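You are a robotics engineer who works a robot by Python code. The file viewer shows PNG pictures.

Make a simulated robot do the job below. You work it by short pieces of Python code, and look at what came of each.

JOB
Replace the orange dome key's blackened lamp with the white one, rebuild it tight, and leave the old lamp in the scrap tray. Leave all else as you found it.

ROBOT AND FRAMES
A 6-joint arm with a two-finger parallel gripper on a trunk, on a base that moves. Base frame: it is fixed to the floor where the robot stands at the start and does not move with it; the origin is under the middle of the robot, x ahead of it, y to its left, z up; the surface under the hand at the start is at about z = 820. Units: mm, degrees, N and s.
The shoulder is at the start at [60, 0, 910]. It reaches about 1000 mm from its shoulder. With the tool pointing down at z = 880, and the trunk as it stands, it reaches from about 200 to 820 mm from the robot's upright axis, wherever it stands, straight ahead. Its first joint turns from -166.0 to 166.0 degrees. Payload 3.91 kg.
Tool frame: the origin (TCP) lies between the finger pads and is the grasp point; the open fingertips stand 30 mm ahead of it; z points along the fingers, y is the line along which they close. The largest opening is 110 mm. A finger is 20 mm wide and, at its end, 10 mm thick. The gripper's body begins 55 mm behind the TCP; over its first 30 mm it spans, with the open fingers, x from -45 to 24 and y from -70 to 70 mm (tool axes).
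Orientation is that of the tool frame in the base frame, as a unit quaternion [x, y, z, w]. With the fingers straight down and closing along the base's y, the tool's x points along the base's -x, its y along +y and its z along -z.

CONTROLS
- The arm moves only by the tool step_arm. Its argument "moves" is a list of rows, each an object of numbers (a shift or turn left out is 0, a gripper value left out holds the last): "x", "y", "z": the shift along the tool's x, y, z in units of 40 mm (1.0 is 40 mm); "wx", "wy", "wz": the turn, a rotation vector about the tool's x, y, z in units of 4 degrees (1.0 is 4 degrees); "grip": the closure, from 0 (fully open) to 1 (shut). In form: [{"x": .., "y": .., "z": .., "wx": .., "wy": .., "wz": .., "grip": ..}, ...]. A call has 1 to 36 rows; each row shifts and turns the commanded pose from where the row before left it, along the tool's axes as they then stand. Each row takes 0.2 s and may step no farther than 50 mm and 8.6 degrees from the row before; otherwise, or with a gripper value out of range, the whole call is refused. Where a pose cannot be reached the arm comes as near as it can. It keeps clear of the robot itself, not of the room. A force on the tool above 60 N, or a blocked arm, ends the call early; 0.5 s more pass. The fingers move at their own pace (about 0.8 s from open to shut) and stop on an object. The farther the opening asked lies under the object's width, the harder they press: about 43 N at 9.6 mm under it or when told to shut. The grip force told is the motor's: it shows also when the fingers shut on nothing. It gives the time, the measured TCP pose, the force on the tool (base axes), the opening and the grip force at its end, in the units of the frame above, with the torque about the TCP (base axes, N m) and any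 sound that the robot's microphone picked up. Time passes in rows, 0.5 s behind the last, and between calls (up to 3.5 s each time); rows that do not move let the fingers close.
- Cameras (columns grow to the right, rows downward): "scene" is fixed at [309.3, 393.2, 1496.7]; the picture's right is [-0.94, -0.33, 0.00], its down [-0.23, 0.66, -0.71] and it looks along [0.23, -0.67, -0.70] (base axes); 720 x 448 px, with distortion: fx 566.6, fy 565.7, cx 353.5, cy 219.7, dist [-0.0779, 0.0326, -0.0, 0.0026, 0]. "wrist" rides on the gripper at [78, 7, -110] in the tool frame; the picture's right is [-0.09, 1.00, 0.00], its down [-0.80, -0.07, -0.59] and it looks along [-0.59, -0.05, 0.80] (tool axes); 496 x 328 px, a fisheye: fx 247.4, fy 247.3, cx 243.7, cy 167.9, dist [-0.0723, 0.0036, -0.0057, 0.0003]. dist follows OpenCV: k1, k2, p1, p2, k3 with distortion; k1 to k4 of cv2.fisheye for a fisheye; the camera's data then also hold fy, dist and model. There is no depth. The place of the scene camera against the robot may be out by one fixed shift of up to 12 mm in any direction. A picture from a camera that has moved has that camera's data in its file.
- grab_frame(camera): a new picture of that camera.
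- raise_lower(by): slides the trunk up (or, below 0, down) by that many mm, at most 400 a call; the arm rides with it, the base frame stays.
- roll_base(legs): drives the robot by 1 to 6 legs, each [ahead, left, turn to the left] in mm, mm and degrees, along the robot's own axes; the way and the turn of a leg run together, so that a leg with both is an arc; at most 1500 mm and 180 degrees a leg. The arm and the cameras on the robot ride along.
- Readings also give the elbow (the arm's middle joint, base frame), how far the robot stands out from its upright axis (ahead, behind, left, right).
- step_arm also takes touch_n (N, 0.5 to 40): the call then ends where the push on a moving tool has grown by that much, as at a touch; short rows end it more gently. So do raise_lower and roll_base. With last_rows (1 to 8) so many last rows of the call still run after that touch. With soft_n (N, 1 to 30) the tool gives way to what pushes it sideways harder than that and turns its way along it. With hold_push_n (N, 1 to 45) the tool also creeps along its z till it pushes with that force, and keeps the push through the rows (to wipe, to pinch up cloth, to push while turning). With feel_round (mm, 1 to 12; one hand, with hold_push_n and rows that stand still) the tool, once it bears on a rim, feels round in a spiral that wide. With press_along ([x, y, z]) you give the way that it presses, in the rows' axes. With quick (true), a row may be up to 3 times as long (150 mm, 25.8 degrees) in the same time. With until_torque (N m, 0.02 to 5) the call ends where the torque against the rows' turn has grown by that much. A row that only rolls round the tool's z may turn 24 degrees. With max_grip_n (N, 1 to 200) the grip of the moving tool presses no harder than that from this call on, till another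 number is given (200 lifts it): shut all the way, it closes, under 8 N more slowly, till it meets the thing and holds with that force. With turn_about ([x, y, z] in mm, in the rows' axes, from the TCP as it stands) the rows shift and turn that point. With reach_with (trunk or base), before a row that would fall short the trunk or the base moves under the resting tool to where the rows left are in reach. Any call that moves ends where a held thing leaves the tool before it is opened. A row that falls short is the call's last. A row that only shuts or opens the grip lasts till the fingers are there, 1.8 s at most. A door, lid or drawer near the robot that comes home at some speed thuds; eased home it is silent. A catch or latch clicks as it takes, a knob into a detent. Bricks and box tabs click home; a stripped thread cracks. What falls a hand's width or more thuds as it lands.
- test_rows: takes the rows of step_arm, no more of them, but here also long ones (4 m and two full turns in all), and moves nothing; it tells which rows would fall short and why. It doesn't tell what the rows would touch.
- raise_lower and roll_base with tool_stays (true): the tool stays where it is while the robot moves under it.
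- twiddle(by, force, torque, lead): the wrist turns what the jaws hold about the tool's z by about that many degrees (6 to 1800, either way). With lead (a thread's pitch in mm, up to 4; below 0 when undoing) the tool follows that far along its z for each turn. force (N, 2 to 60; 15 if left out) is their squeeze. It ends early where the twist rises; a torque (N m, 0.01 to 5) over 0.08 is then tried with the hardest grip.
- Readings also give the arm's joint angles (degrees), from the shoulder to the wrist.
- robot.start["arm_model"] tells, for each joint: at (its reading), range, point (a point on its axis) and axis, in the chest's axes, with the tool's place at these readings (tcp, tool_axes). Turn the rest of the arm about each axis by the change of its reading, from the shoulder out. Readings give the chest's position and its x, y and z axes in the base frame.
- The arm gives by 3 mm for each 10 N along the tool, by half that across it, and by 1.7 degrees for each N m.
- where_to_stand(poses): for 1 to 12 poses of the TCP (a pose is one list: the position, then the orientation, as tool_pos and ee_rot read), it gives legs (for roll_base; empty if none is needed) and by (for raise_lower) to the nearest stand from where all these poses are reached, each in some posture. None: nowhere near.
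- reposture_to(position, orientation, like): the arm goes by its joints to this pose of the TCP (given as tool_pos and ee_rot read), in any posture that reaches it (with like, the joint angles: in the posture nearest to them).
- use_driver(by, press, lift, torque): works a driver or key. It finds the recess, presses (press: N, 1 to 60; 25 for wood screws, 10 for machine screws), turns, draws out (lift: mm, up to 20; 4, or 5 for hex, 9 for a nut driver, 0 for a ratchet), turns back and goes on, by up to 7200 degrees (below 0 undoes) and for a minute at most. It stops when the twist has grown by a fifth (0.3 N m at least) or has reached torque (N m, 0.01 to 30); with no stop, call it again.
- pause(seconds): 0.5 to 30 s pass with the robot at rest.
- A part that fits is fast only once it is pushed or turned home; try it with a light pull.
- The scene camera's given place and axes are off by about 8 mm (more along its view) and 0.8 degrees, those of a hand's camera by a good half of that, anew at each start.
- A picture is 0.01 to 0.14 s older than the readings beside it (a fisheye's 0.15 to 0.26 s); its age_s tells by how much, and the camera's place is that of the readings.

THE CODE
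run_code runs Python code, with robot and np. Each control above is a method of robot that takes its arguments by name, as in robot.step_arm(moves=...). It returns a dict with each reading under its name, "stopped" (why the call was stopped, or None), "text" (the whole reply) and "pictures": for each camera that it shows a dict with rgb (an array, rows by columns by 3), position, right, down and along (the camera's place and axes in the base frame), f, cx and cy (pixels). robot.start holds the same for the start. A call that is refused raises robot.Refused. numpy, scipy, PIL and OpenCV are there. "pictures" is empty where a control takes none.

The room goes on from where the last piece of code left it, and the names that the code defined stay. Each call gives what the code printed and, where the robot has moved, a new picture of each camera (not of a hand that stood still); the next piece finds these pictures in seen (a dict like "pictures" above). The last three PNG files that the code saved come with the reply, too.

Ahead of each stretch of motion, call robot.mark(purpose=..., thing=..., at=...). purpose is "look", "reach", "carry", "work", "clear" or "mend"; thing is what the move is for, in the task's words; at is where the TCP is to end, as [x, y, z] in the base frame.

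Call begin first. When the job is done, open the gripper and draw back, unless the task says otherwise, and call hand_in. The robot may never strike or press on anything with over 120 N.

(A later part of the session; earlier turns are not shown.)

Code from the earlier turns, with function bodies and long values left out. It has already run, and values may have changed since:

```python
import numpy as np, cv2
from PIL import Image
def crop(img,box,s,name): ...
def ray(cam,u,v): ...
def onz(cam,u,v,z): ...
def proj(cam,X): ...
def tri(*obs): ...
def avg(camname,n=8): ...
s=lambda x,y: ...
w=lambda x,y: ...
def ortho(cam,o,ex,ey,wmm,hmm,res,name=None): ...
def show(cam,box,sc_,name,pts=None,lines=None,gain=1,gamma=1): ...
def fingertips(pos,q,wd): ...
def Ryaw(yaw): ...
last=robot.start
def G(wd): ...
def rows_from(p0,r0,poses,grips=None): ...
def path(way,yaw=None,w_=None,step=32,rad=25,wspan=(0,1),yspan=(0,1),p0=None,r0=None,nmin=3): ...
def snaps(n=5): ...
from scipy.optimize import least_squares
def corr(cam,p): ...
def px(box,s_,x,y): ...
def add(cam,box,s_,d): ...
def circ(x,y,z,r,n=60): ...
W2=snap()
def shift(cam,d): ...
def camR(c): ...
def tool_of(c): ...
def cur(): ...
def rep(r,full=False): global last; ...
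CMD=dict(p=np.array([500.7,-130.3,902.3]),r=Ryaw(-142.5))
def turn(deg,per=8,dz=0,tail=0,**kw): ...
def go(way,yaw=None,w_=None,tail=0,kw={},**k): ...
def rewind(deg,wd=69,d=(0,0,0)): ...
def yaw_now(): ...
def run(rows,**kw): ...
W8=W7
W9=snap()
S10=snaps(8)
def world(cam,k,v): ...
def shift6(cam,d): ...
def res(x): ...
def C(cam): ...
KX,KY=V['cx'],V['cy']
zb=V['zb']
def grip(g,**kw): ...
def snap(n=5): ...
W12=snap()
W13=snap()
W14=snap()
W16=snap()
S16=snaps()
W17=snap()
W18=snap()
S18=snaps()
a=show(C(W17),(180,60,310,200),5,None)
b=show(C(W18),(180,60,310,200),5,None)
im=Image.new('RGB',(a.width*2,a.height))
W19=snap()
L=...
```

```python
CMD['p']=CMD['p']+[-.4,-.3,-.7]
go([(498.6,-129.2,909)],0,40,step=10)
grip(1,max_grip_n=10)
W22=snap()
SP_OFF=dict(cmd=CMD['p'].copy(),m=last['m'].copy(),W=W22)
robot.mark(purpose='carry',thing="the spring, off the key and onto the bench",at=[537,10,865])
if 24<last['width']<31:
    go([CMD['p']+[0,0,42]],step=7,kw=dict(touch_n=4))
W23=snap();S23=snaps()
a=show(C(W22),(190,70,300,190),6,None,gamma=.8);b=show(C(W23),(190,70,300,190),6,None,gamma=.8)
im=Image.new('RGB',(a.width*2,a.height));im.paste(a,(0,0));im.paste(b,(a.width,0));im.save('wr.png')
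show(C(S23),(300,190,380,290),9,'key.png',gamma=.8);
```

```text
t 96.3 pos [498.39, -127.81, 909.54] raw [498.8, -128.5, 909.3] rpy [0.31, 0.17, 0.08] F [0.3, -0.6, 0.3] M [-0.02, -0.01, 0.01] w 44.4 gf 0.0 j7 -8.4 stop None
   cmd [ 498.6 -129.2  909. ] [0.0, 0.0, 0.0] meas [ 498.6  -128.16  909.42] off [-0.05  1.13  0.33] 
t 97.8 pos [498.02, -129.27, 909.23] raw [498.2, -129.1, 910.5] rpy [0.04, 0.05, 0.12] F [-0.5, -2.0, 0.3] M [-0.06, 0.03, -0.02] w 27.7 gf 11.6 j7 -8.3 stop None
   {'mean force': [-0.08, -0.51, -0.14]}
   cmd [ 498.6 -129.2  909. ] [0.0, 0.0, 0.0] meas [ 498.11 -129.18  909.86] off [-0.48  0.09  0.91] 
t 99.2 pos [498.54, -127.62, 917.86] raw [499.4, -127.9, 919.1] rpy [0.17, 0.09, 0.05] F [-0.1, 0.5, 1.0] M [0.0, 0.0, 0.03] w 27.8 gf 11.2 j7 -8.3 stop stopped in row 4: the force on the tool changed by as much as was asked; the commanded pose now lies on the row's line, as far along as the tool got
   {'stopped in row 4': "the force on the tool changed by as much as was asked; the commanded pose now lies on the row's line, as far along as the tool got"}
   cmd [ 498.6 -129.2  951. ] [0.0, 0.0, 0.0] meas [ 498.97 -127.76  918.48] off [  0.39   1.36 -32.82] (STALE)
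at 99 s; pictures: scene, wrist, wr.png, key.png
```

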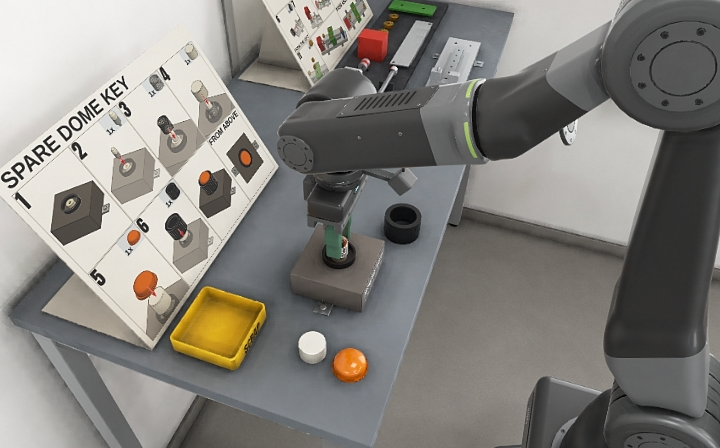

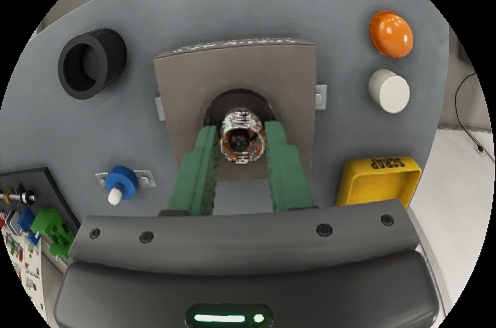

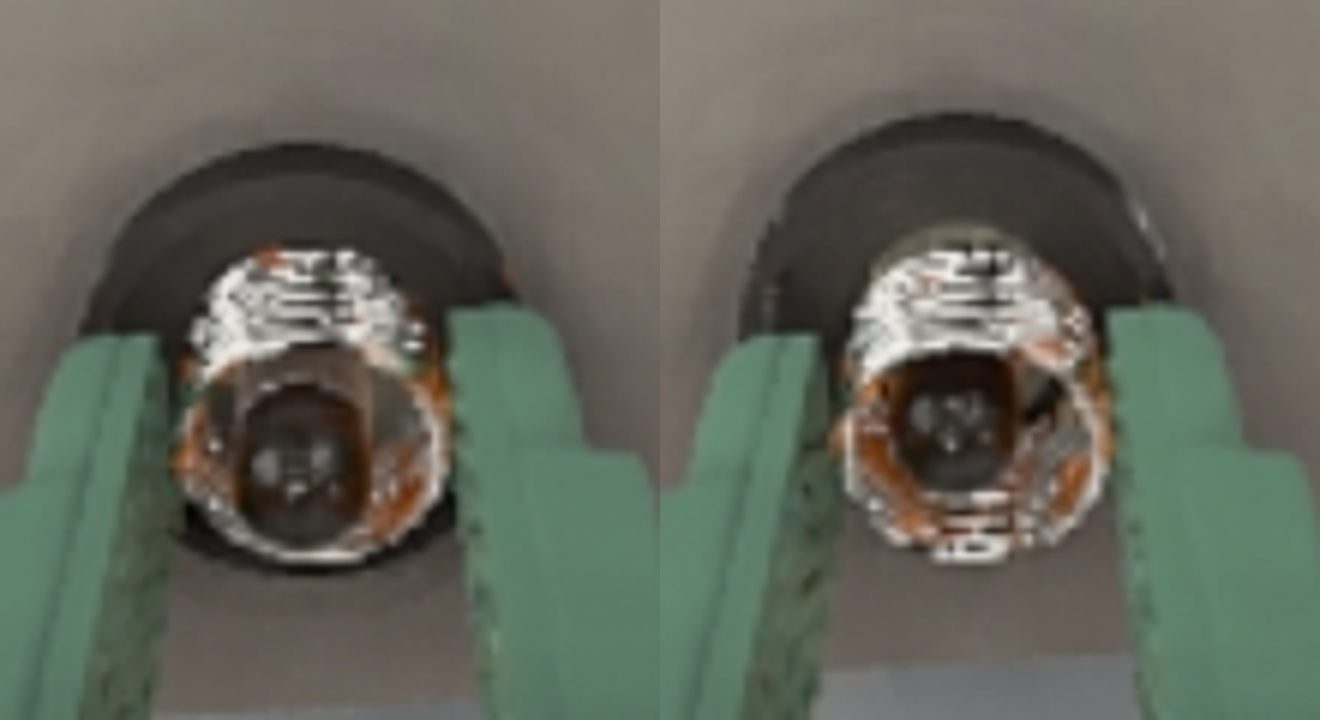

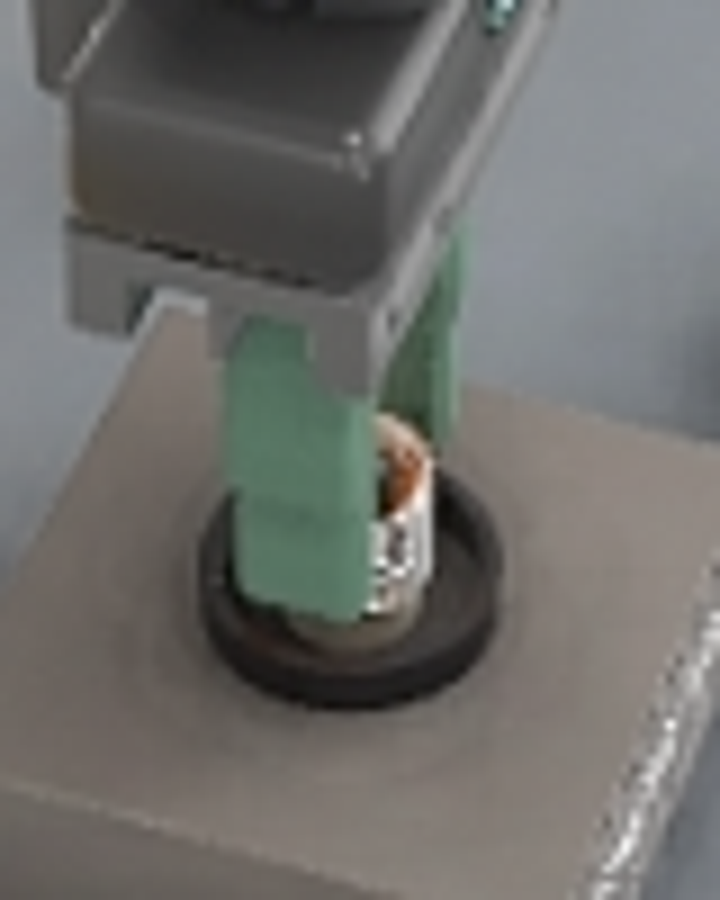

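```python
CMD['p']=np.array([498.8,-128.2,918.5])
go([(498.8,-129.2,950)],step=8)
W24=snap();S24=snaps()
show(C(W24),(190,60,300,180),7,'wr.png',gamma=.8);show(C(S24),(300,190,380,290),9,'key.png',gamma=.8);
```

```text
t 100.9 pos [499.01, -129.61, 948.91] raw [498.6, -129.6, 949.3] rpy [0.11, 0.05, 0.13] F [-0.1, -0.1, 0.1] M [0.0, -0.04, -0.01] w 27.8 gf 11.2 j7 -8.5 stop None
   cmd [ 498.8 -129.2  950. ] [0.0, 0.0, 0.0] meas [ 498.8  -129.61  949.1 ] off [ 0.02 -0.39 -0.92]
at 101 s; pictures: scene, wrist, wr.png, key.png
```

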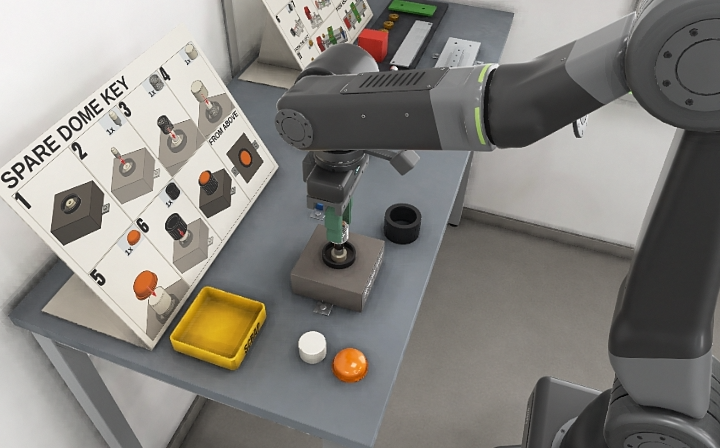

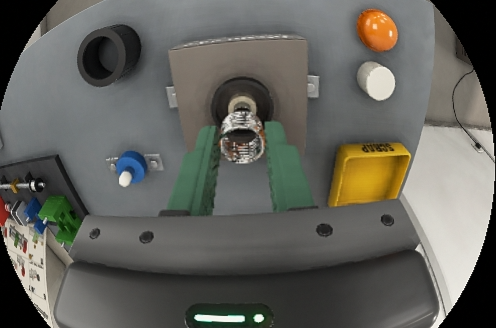

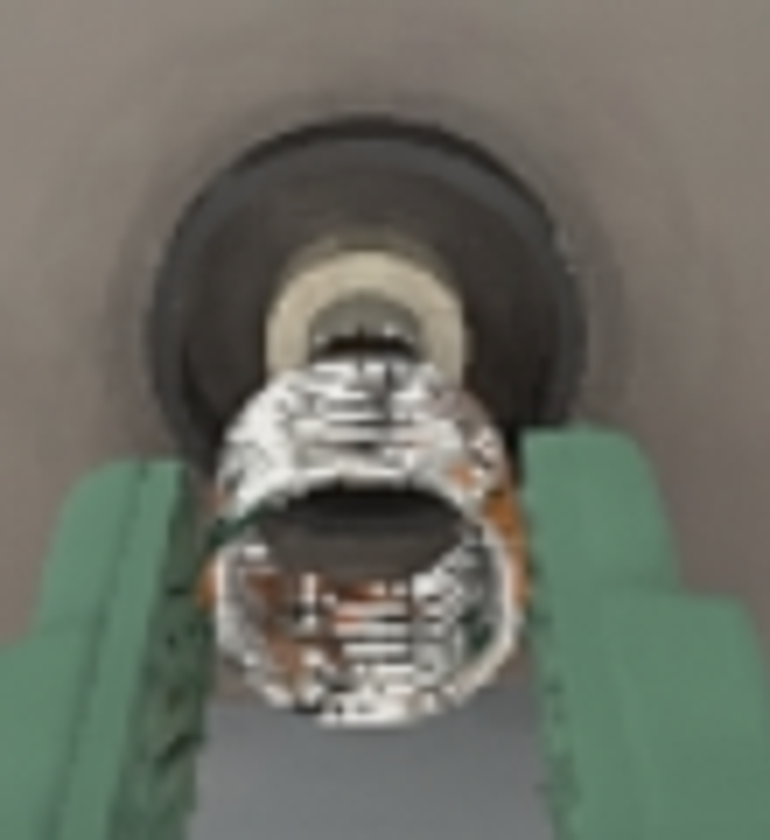

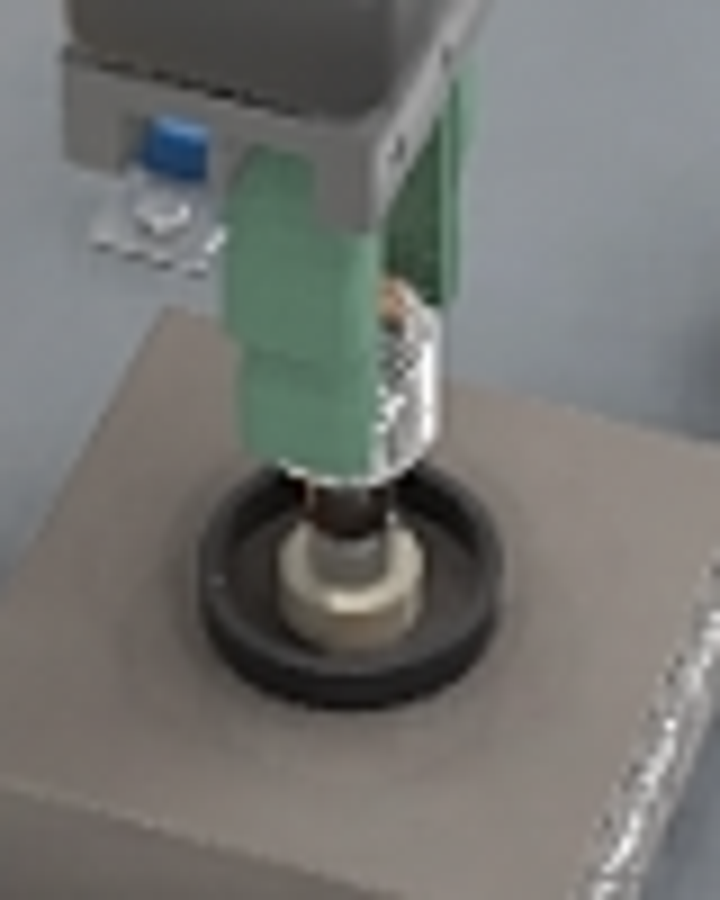

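```python
go([(498.8,-129.2,957),(536,10,957),(536,10,871)],0,rad=50)
go([(536,10,860)],step=1.3,kw=dict(touch_n=2))
W25=snap()
SP_PARK=dict(m=last['m'].copy(),W=W25)
if last['stopped'] and abs(last['m'][2]-865.5)<3:
    CMD['p']=last['m'].copy()
    robot.mark(purpose='clear',thing="the spring",at=[536,10,910])
    grip(G(40),max_grip_n=200)
    W26=snap()
    robot.mark(purpose='reach',thing="the blackened lamp",at=[499,-129.5,909])
    go([(CMD['p'][0],CMD['p'][1],945),(499,-129.6,945),(499,-129.6,932)],0,30,rad=45,tail=1,wspan=(.4,1))
    W27=snap(8);S27=snaps(8)
    L=[circ(KX,KY,zb,24.3),circ(KX,KY,zb+10,11.5)]
    show(C(W27),(190,70,300,170),10,'wr.png',gamma=.8,lines=L);show(C(S27),(300,190,380,290),9,'key.png',gamma=1,lines=L);
```

```text
t 103.3 pos [536.22, 9.85, 871.71] raw [536.3, 9.7, 872.6] rpy [0.13, 0.2, -0.0] F [-0.4, -0.3, -0.7] M [0.0, -0.02, -0.02] w 27.8 gf 10.7 j7 8.9 stop None
   cmd [536.  10. 871.] [0.0, 0.0, 0.0] meas [536.26   9.77 872.16] off [ 0.32 -0.18  1.36] 
t 105.7 pos [536.1, 9.7, 863.27] raw [535.3, 9.1, 864.8] rpy [0.09, 0.16, 0.09] F [1.2, 0.4, 0.8] M [0.02, 0.0, -0.05] w 27.8 gf 11.3 j7 8.8 stop stopped in row 10: the force on the tool changed by as much as was asked; the commanded pose now lies on the row's line, as far along as the tool got
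   {'stopped in row 10': "the force on the tool changed by as much as was asked; the commanded pose now lies on the row's line, as far along as the tool got"}
   cmd [536.  10. 860.] [0.0, 0.0, 0.0] meas [535.7    9.4  864.04] off [-0.48 -0.66  3.79] (STALE)
t 106.3 pos [536.09, 9.47, 863.59] raw [535.3, 8.9, 865.1] rpy [0.08, 0.22, 0.09] F [0.4, -0.4, -0.2] M [0.0, -0.03, 0.01] w 39.7 gf 0.0 j7 8.7 stop None
   {'mean force': [0.33, 0.24, -0.23]}
   cmd [535.7    9.4  864.04] [0.0, 0.0, 0.0] meas [535.69   9.18 864.34] off [-0.05 -0.25  0.38] 
t 108.8 pos [499.58, -130.12, 932.42] raw [498.8, -131.1, 933.4] rpy [0.07, 0.12, 0.1] F [1.1, 0.0, -0.5] M [0.01, 0.0, 0.0] w 29.7 gf 0.0 j7 -8.5 stop None
   cmd [ 499.  -129.6  932. ] [0.0, 0.0, 0.0] meas [ 499.19 -130.61  932.91] off [ 0.02 -1.01  1.06]
at 109 s; pictures: scene, wrist, wr.png, key.png
```

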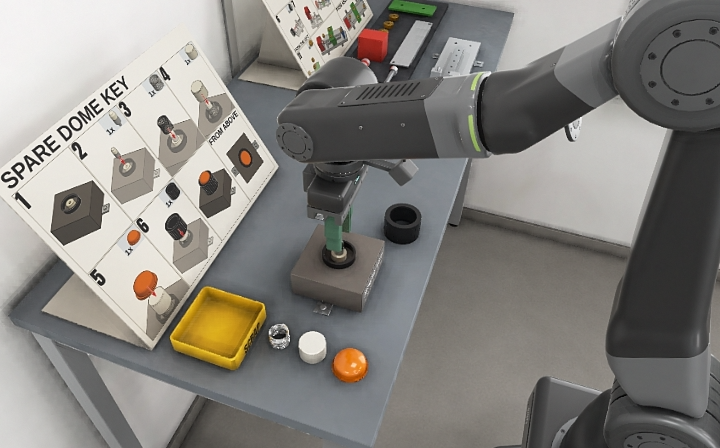

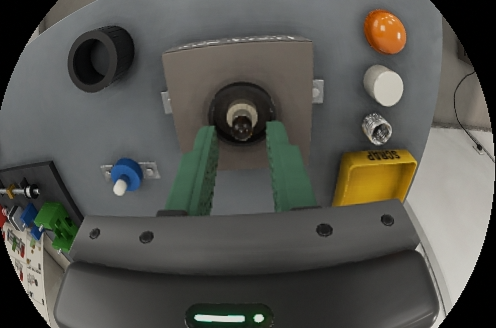

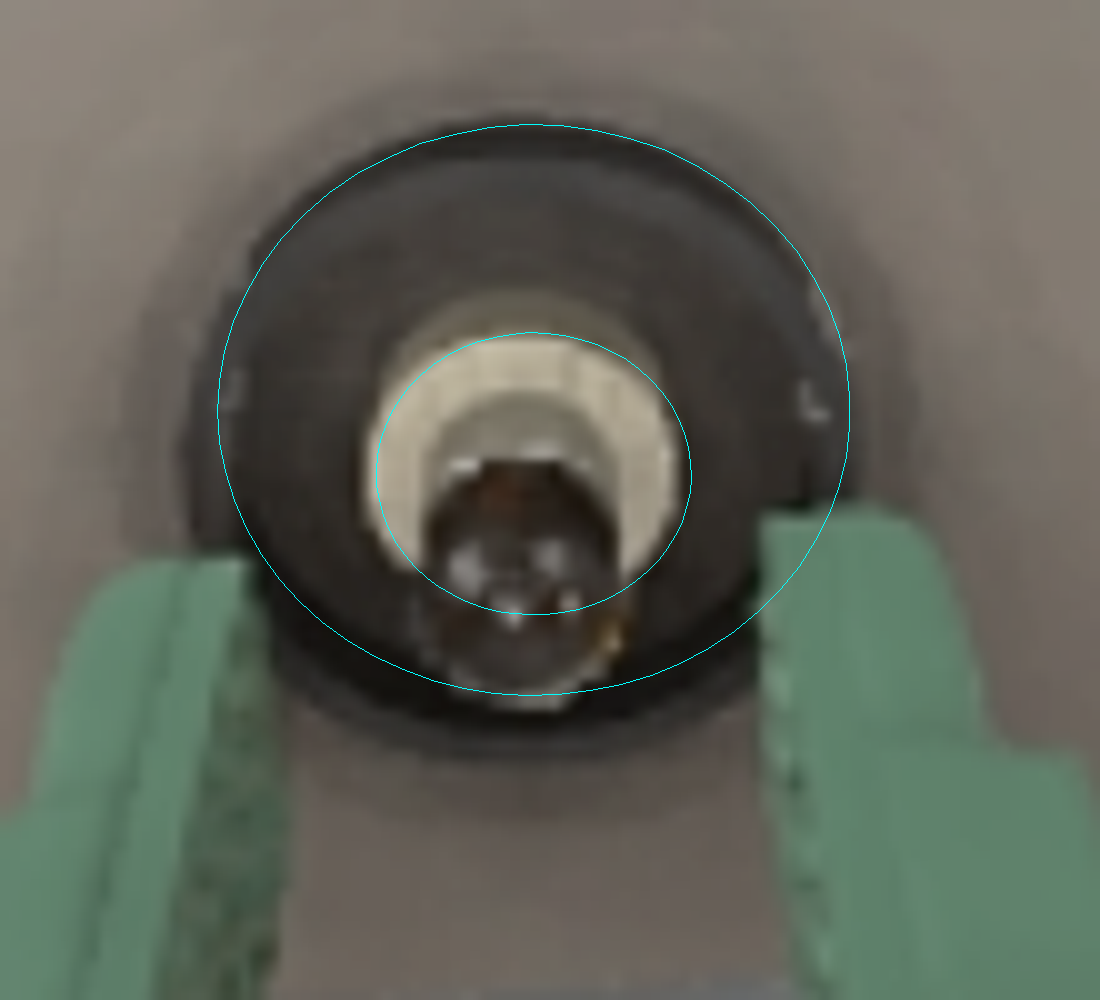

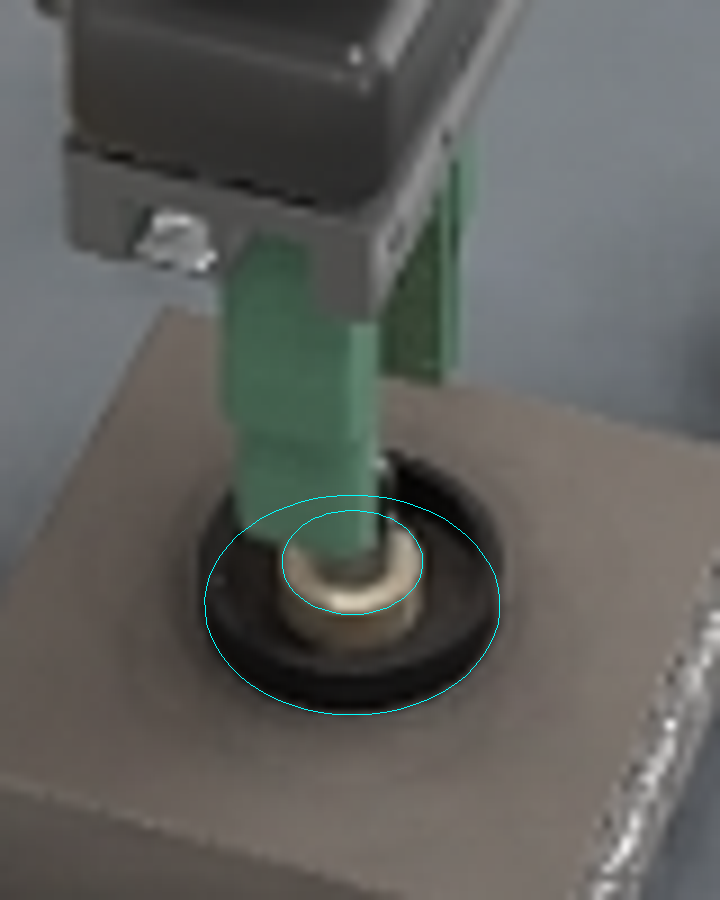

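```python
from scipy.ndimage import map_coordinates,gaussian_filter
def edges(cam,img,P3,sign,rng=3,thr=6):
    p=proj(cam,P3);t=np.gradient(p,axis=0);n=np.stack([t[:,1],-t[:,0]],1);n/=np.linalg.norm(n,axis=1)[:,None]
    c=proj(cam,P3.mean(0))[0]
    return p,n
def fitcirc(cams,chan,x0,arcs,free=(0,1),rng=2.5,thr=5,it=4,verbose=True):
    # x0=[x,y,z,r]; chan(rgb)->image that is brighter inside; arcs: per cam list of (a0,a1) degrees
    x=np.array(x0,float);fr=list(free)
    for _ in range(it):
        obs=[]
        for cam,arc in zip(cams,arcs):
            img=gaussian_filter(chan(cam['rgb'].astype(float)),.5)
            a=np.radians(np.concatenate([np.arange(a0,a1,5.) for a0,a1 in arc]))
            f=lambda x,a,dr=0:np.stack([x[0]+(x[3]+dr)*np.cos(a),x[1]+(x[3]+dr)*np.sin(a),x[2]+0*a],1)
            p=proj(cam,f(x,a));t=proj(cam,f(x,a+.01))-p;n=np.stack([t[:,1],-t[:,0]],1);n/=np.linalg.norm(n,axis=1)[:,None]
            n*=np.sign(((proj(cam,f(x,a,.5))-p)*n).sum(1))[:,None]
            s=np.arange(-rng,rng+.01,.1);Q=p[:,None]+s[None,:,None]*n[:,None]
            I=map_coordinates(img,[Q[...,1],Q[...,0]],order=3,mode='nearest');g=-np.gradient(I,.1,axis=1)
            k=g.argmax(1);ok=(g.max(1)>thr)&(k>0)&(k<len(s)-1)
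            obs.append((cam,a[ok],(p+s[k][:,None]*n)[ok],n[ok]))
        def r_(z):
            y=x.copy();y[fr]=z
            return np.concatenate([((proj(c,f(y,a))-q)*n).sum(1) for c,a,q,n in obs if len(a)])
        o=least_squares(r_,x[fr],loss='soft_l1',f_scale=.3);x[fr]=o.x
    if verbose: print('fit',x.round(2),'n',len(o.fun),'rms',o.fun.std().round(2))
    return x
lum=lambda a:a.mean(2)
blue=lambda a:a[...,2]-.5*a[...,0]
for nm,c in dict(W24=W24,W27=W27).items():
    print(nm,(c['tp']+c['D'][:3]).round(2));fitcirc([C(c)],lum,[KX,KY,874,11.5],[[(85,275)]],free=(0,1,3))
hv=[W2,W8,W9,W12,W13,W18,W24,W27,S10]
H=fitcirc([C(c) for c in hv],blue,[578.3,-275.2,838,19],[[(0,360)]]*len(hv),free=(0,1,2,3))
for c in hv: fitcirc([C(c)],blue,H,[[(0,360)]])
def lampwire(x,y,z0,prof=((0,6.3),(9,6.3),(9,7),(17,7),(21,5),(23,1))): return [circ(x,y,z0+h,r,30) for h,r in prof]
L=[circ(*H)]+lampwire(*H[:3])
ims=[]
for c in (W2,W8,W12,S10):
    p=proj(C(c),H[:3]+[0,0,8])[0].astype(int);ims.append(show(C(c),(p[0]-25,p[1]-25,p[0]+25,p[1]+25),12,None,lines=L))
im=Image.new('RGB',(1200,1200))
for i,a in enumerate(ims): im.paste(a,(i%2*600,i//2*600))
im.save('a.png')
L=lampwire(KX,KY-.6,874);show(C(W27),(215,90,270,150),14,'b.png',gamma=.6,lines=L);show(C(S24),(318,230,360,270),16,'c.png',gamma=.6,lines=lampwire(KX,KY,874));
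```

```text
W24 [ 498.8  -129.61  949.1 ]
fit [ 498.73 -129.61  874.     11.18] n 38 rms 0.23
W27 [ 499.19 -130.61  932.91]
fit [ 498.88 -130.64  874.     11.32] n 38 rms 0.2
fit [ 578.59 -275.48  833.45   20.01] n 581 rms 0.57
fit [ 578.73 -274.95  833.45   20.01] n 64 rms 0.3
fit [ 578.01 -275.06  833.45   20.01] n 65 rms 0.32
fit [ 578.55 -274.97  833.45   20.01] n 68 rms 0.35
fit [ 577.64 -276.18  833.45   20.01] n 63 rms 0.31
fit [ 579.06 -276.19  833.45   20.01] n 64 rms 0.42
fit [ 579.47 -275.23  833.45   20.01] n 65 rms 0.42
fit [ 578.77 -275.43  833.45   20.01] n 63 rms 0.18
fit [ 578.42 -276.98  833.45   20.01] n 64 rms 0.4
fit [ 578.75 -276.41  833.45   20.01] n 64 rms 0.48
at 109 s; pictures: a.png, b.png, c.png
```

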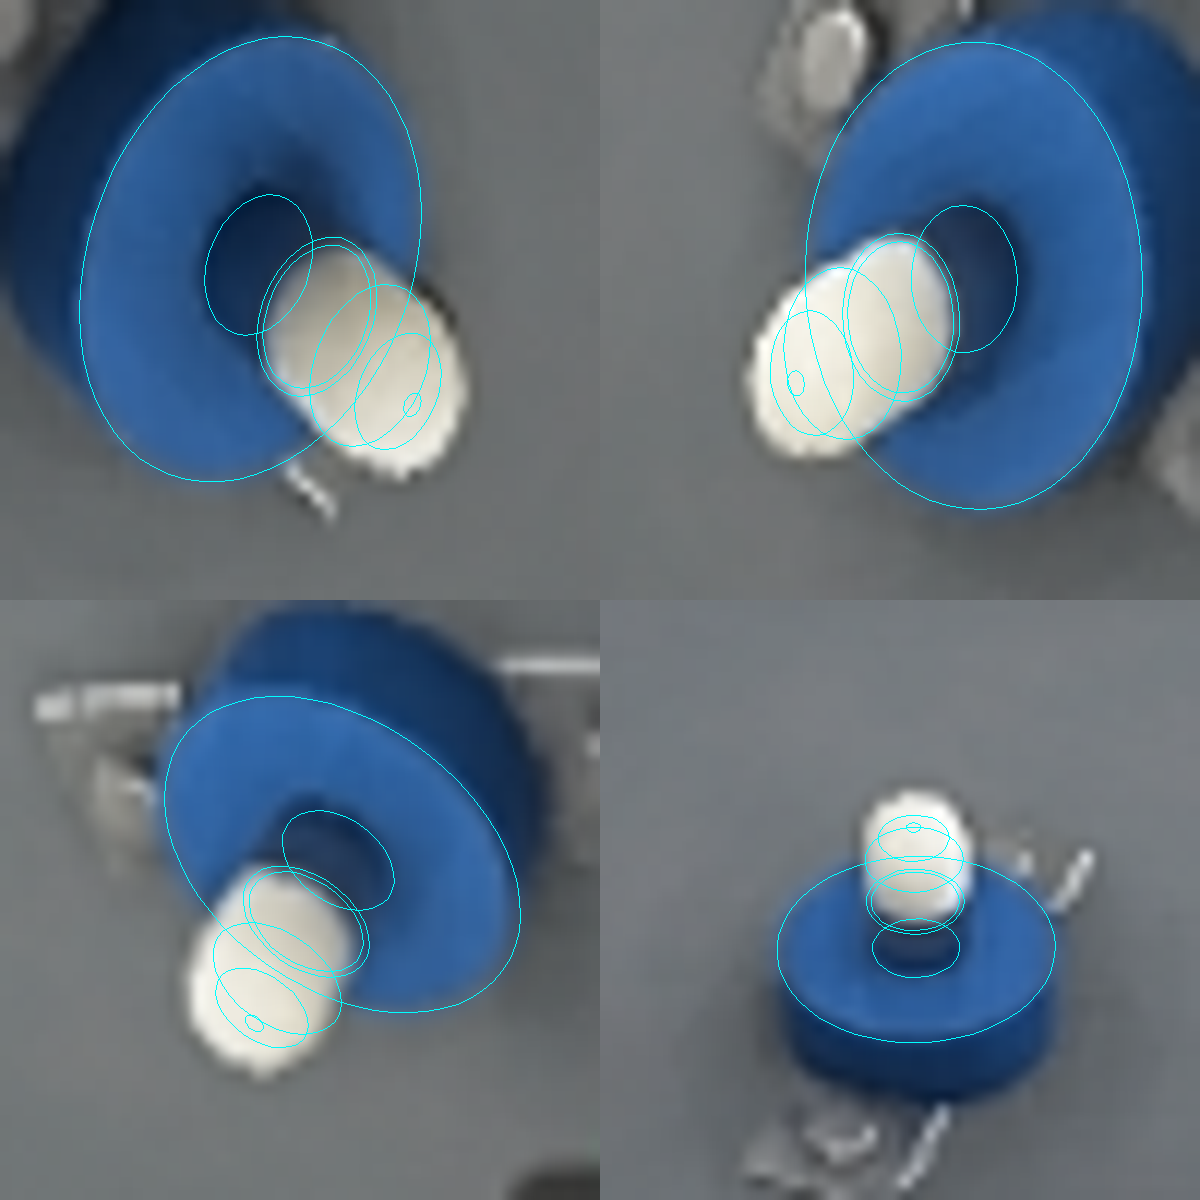

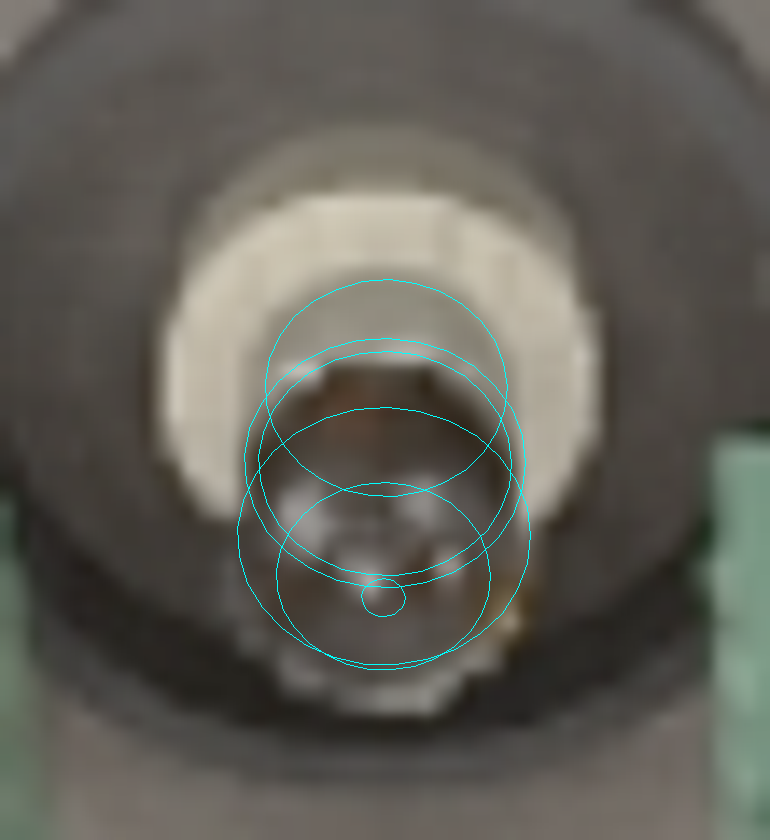

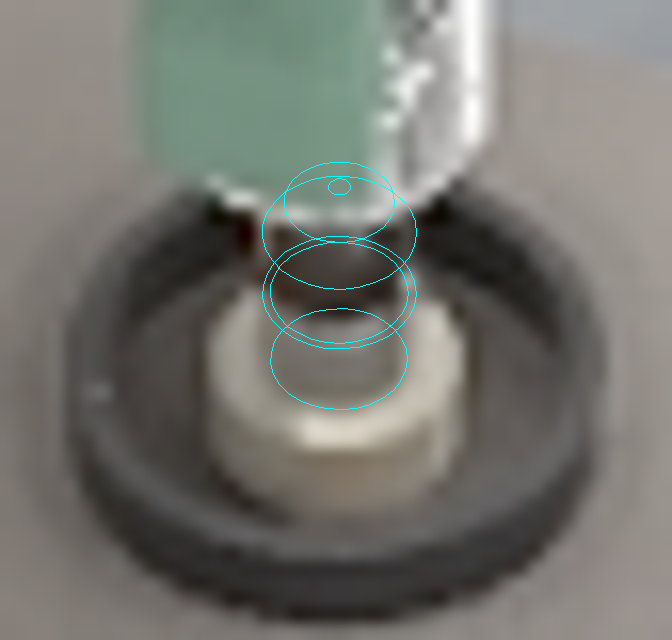

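```python
CMD['p']=CMD['p']+[0,-.3,.6]
go([(CMD['p'][0]-.2,CMD['p'][1],908)],0,24,step=9,tail=1)
W28=snap(8)
def sock(c,arcs=[(95,265)],z=873.7,r=11.3):
    t=c['tp']+c['D'][:3];x=fitcirc([C(c)],lum,[KX,KY,z,r],[arcs],free=(0,1),verbose=False);x=fitcirc([C(c)],lum,x,[arcs],free=(0,1))
    print('tool',t.round(2),'socket - tool',(x[:2]-t[:2]).round(2));return x
x=sock(W28)
show(C(W28),(195,85,290,180),10,'wr.png',gamma=.7,lines=[circ(*x)]);
```

```text
t 110.0 pos [498.77, -130.37, 907.91] raw [499.2, -129.6, 908.7] rpy [0.19, 0.12, 0.04] F [-0.1, 0.1, -0.4] M [-0.01, -0.04, -0.03] w 23.9 gf 0.1 j7 -8.5 stop None
   cmd [ 498.8 -129.9  908. ] [0.0, 0.0, 0.0] meas [ 498.98 -129.99  908.3 ] off [ 0.2  -0.1   0.43] 
fit [ 498.67 -129.6   873.7    11.3 ] n 34 rms 0.55
tool [ 498.98 -129.99  908.3 ] socket - tool [-0.32  0.38]
at 110 s; pictures: scene, wrist, wr.png
```

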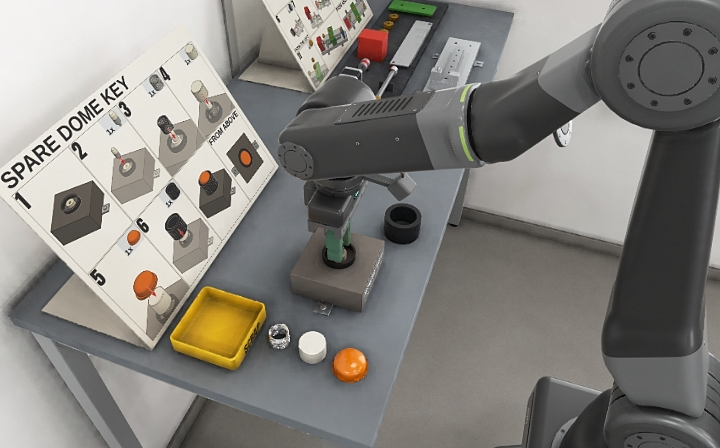

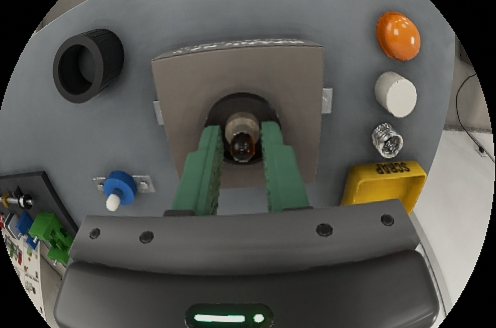

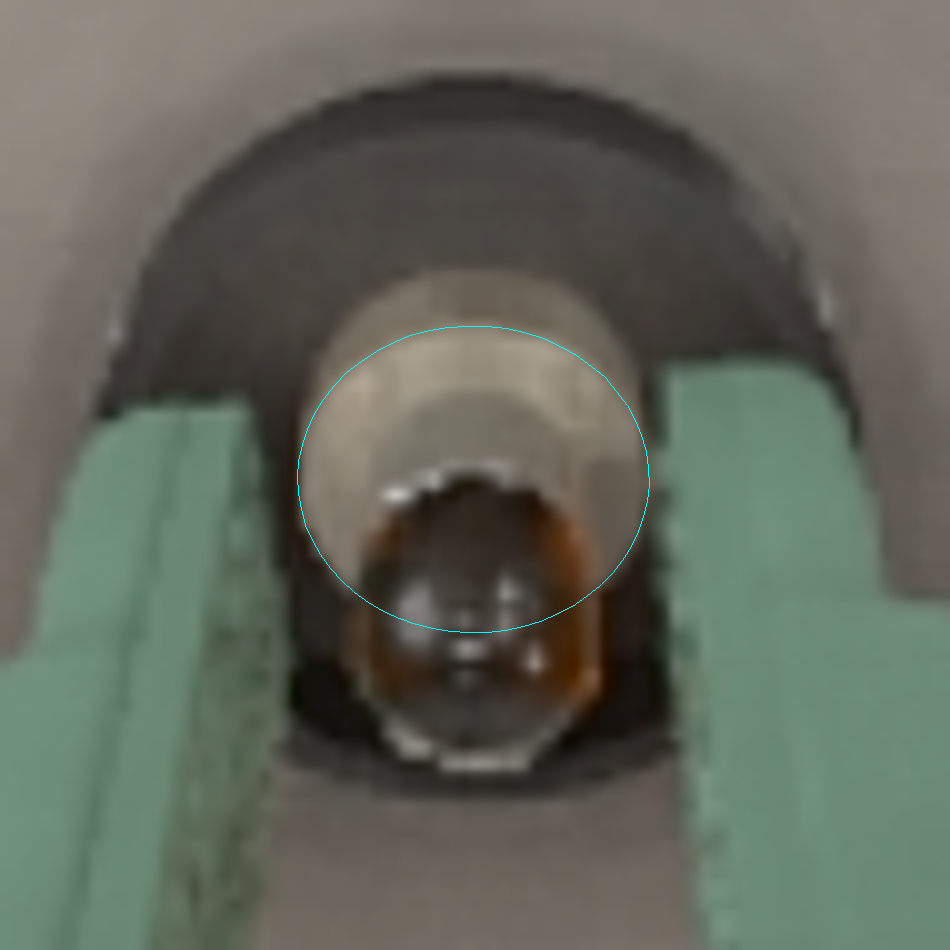

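```python
grip(1,max_grip_n=16)
W29=snap(8);LAMP_OFF=dict(cmd=CMD['p'].copy(),m=last['m'].copy(),W=W29)
robot.mark(purpose='work',thing="pull the blackened lamp from its socket",at=[499,-130,935])
fz=[]
for i in range(4):
    run([{'z':-.75/40},{'z':-.75/40}]);fz.append(last['wrist_force'][2])
    if i>0 and fz[-1]>-1.5: break
W30=snap(8);S30=snaps()
a=show(C(W29),(195,85,290,180),7,None,gamma=.7);b=show(C(W30),(195,85,290,180),7,None,gamma=.7)
im=Image.new('RGB',(a.width*2,a.height));im.paste(a,(0,0));im.paste(b,(a.width,0));im.save('wr.png')
```

```text
t 111.8 pos [499.91, -129.63, 907.51] raw [499.4, -129.9, 909.1] rpy [0.13, 0.05, 0.09] F [-0.3, 1.7, 0.2] M [0.12, -0.02, 0.02] w 13.1 gf 13.2 j7 -8.6 stop None
   {'mean force': [-0.02, 0.41, 0.31], 'heard': 'pop'}
   cmd [ 498.8 -129.9  908. ] [0.0, 0.0, 0.0] meas [ 499.66 -129.76  908.3 ] off [0.86 0.07 0.21] 
t 113.5 pos [499.42, -129.27, 909.29] raw [498.5, -129.1, 910.0] rpy [0.17, -0.16, 0.14] F [0.8, -0.9, 1.2] M [-0.04, -0.06, 0.0] w 13.1 gf 12.6 j7 -8.6 stop None
   cmd [ 498.8 -129.9  909.5] [0.0, 0.0, 0.0] meas [ 498.96 -129.18  909.64] off [ 0.04  0.85 -0.22] 
t 114.0 pos [499.36, -129.12, 909.43] raw [498.5, -129.0, 910.1] rpy [0.14, -0.18, 0.15] F [1.5, -1.4, -0.3] M [-0.08, -0.07, -0.04] w 13.1 gf 13.1 j7 -8.5 stop None
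   cmd [ 498.8 -129.9  911. ] [0.0, 0.0, 0.0] meas [ 498.93 -129.06  909.76] off [-0.1   1.05 -1.15]
at 114 s; pictures: scene, wrist, wr.png
```

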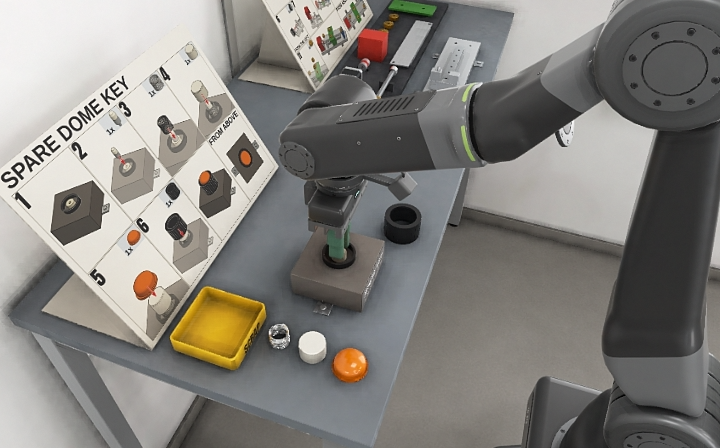

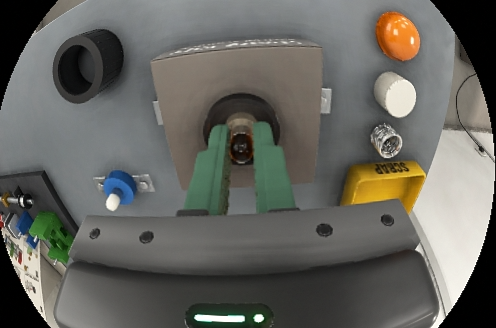

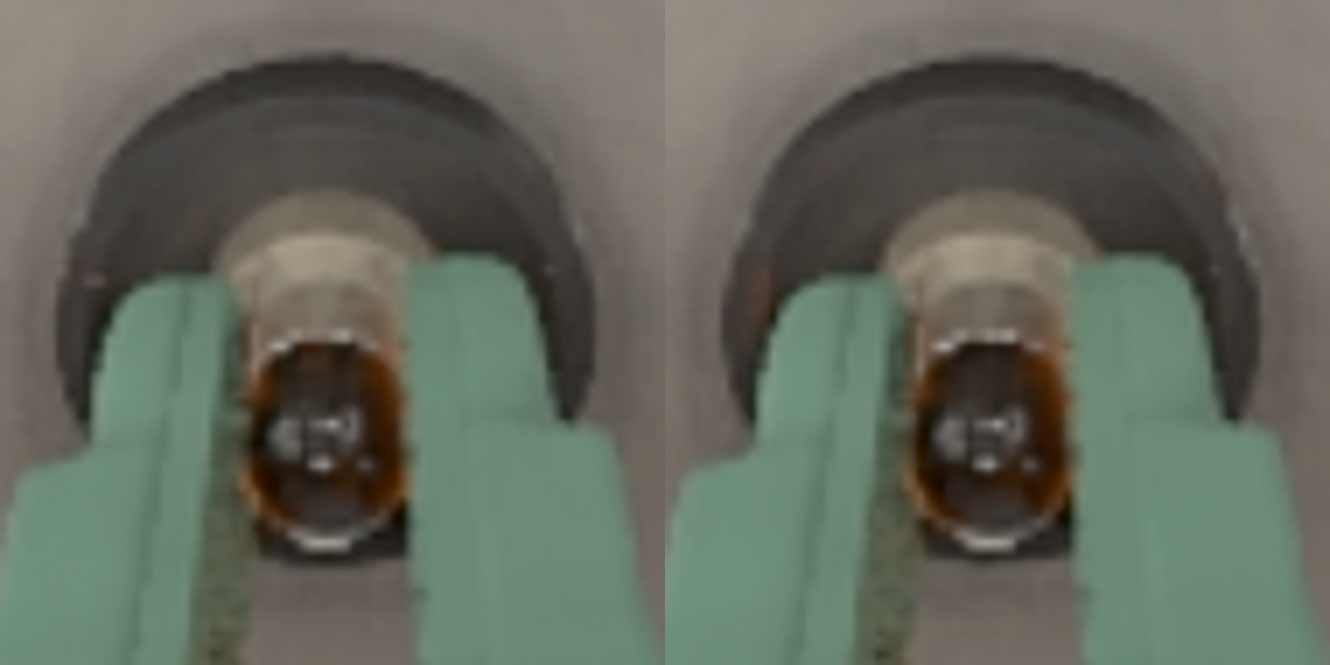

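```python
go([CMD['p']+[0,0,26]],step=4,tail=1,kw=dict(touch_n=14))
W31=snap(8);S31=snaps(8)
show(C(W31),(195,70,290,180),9,'wr.png',gamma=.7);show(C(S31),(312,215,368,275),14,'key.png',gamma=.7);
```

```text
t 117.1 pos [498.13, -129.91, 937.55] raw [498.0, -129.1, 937.6] rpy [-0.02, -0.11, 0.17] F [-0.7, -0.7, 0.0] M [0.02, 0.01, 0.0] w 13.1 gf 12.8 j7 -8.4 stop None
   cmd [ 498.8 -129.9  937. ] [0.0, 0.0, 0.0] meas [ 498.06 -129.5   937.58] off [-0.63  0.5   0.58]
at 117 s; pictures: scene, wrist, wr.png, key.png
```

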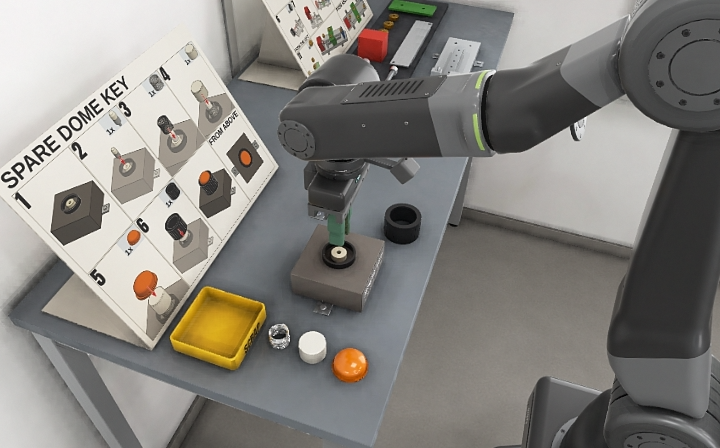

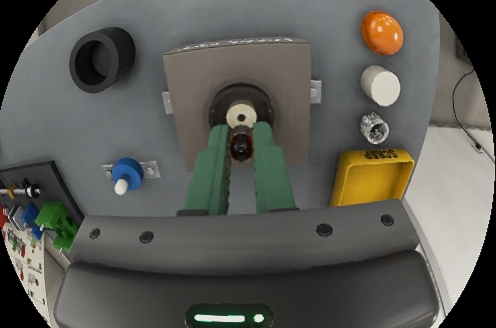

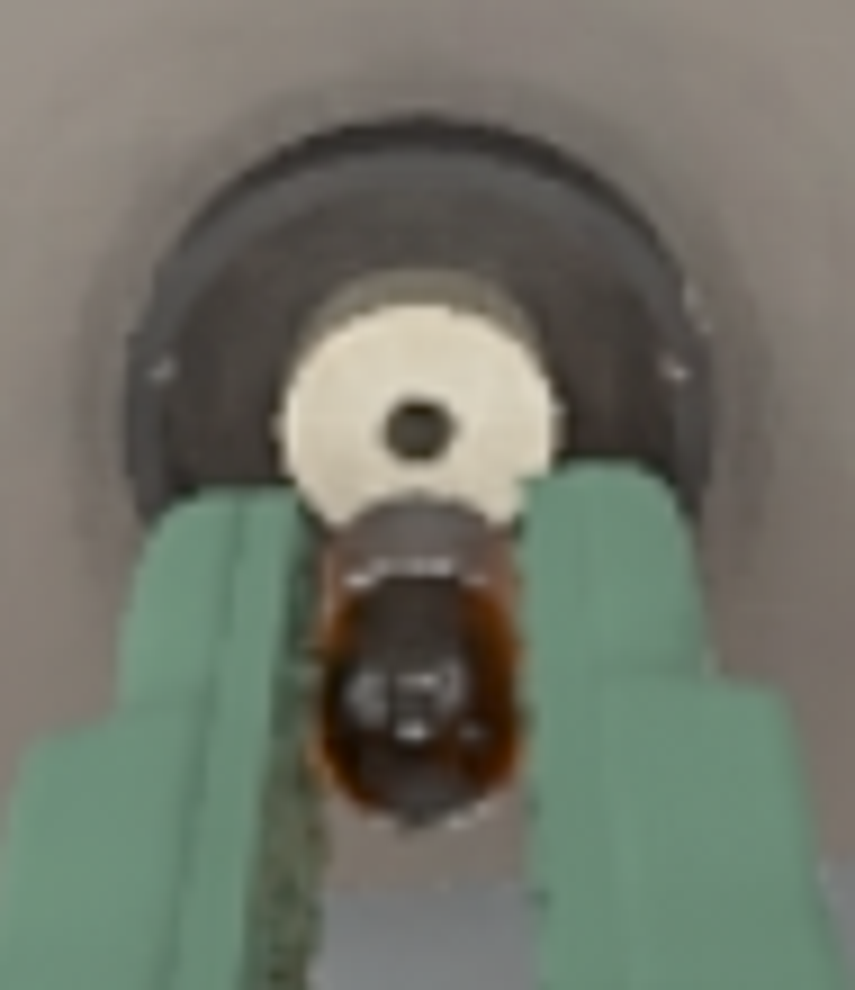

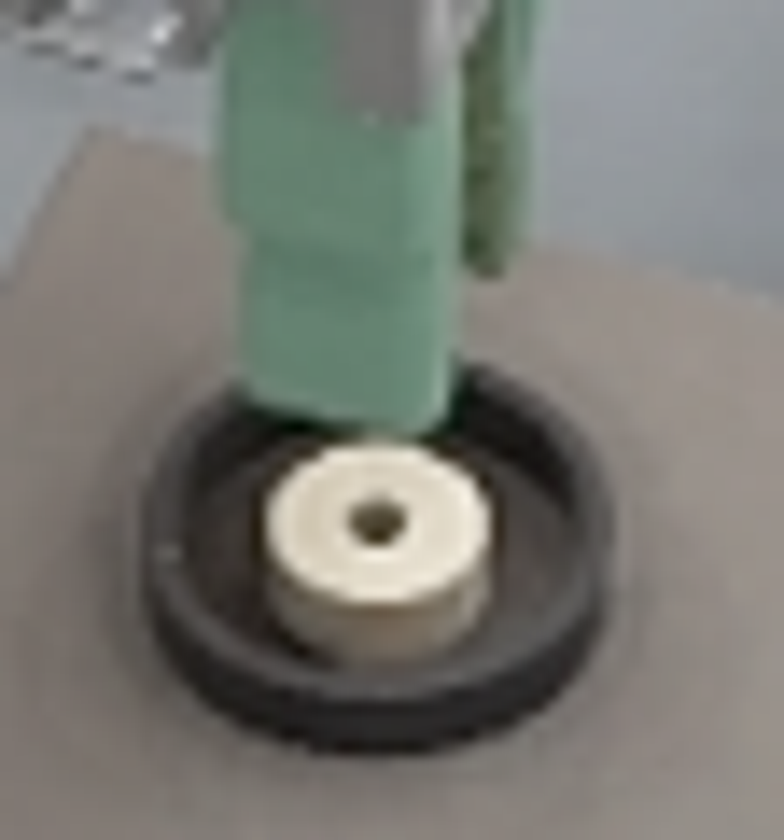

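```python
robot.mark(purpose='carry',thing="the blackened lamp, into the scrap tray",at=[618,22,865])
go([(618,22,940),(618,22,874)],0,rad=45)
go([(618,22,856)],step=2,kw=dict(touch_n=2))
W32=snap();S32=snaps()
show(C(W32),(150,50,340,200),6,'wr.png',gamma=.8);show(C(S32),(160,270,280,380),8,'key.png',gamma=.8);
```

```text
t 119.8 pos [616.51, 22.07, 872.26] raw [616.8, 22.9, 873.8] rpy [0.17, 0.16, 0.11] F [0.0, 0.6, -0.7] M [0.03, 0.0, 0.0] w 13.1 gf 13.1 j7 8.7 stop None
   cmd [618.  22. 874.] [0.0, 0.0, 0.0] meas [616.66  22.48 873.03] off [-1.35  0.39 -0.76] 
t 121.9 pos [617.63, 22.66, 864.94] raw [616.3, 21.4, 865.6] rpy [0.15, 0.25, 0.12] F [-0.3, 0.3, 0.3] M [-0.01, 0.02, -0.05] w 13.1 gf 12.8 j7 8.7 stop stopped in row 8: the force on the tool changed by as much as was asked; the commanded pose now lies on the row's line, as far along as the tool got
   {'stopped in row 8': "the force on the tool changed by as much as was asked; the commanded pose now lies on the row's line, as far along as the tool got"}
   cmd [618.  22. 856.] [0.0, 0.0, 0.0] meas [616.96  22.03 865.27] off [-0.99 -0.01  9.18] (STALE)
at 122 s; pictures: scene, wrist, wr.png, key.png
```

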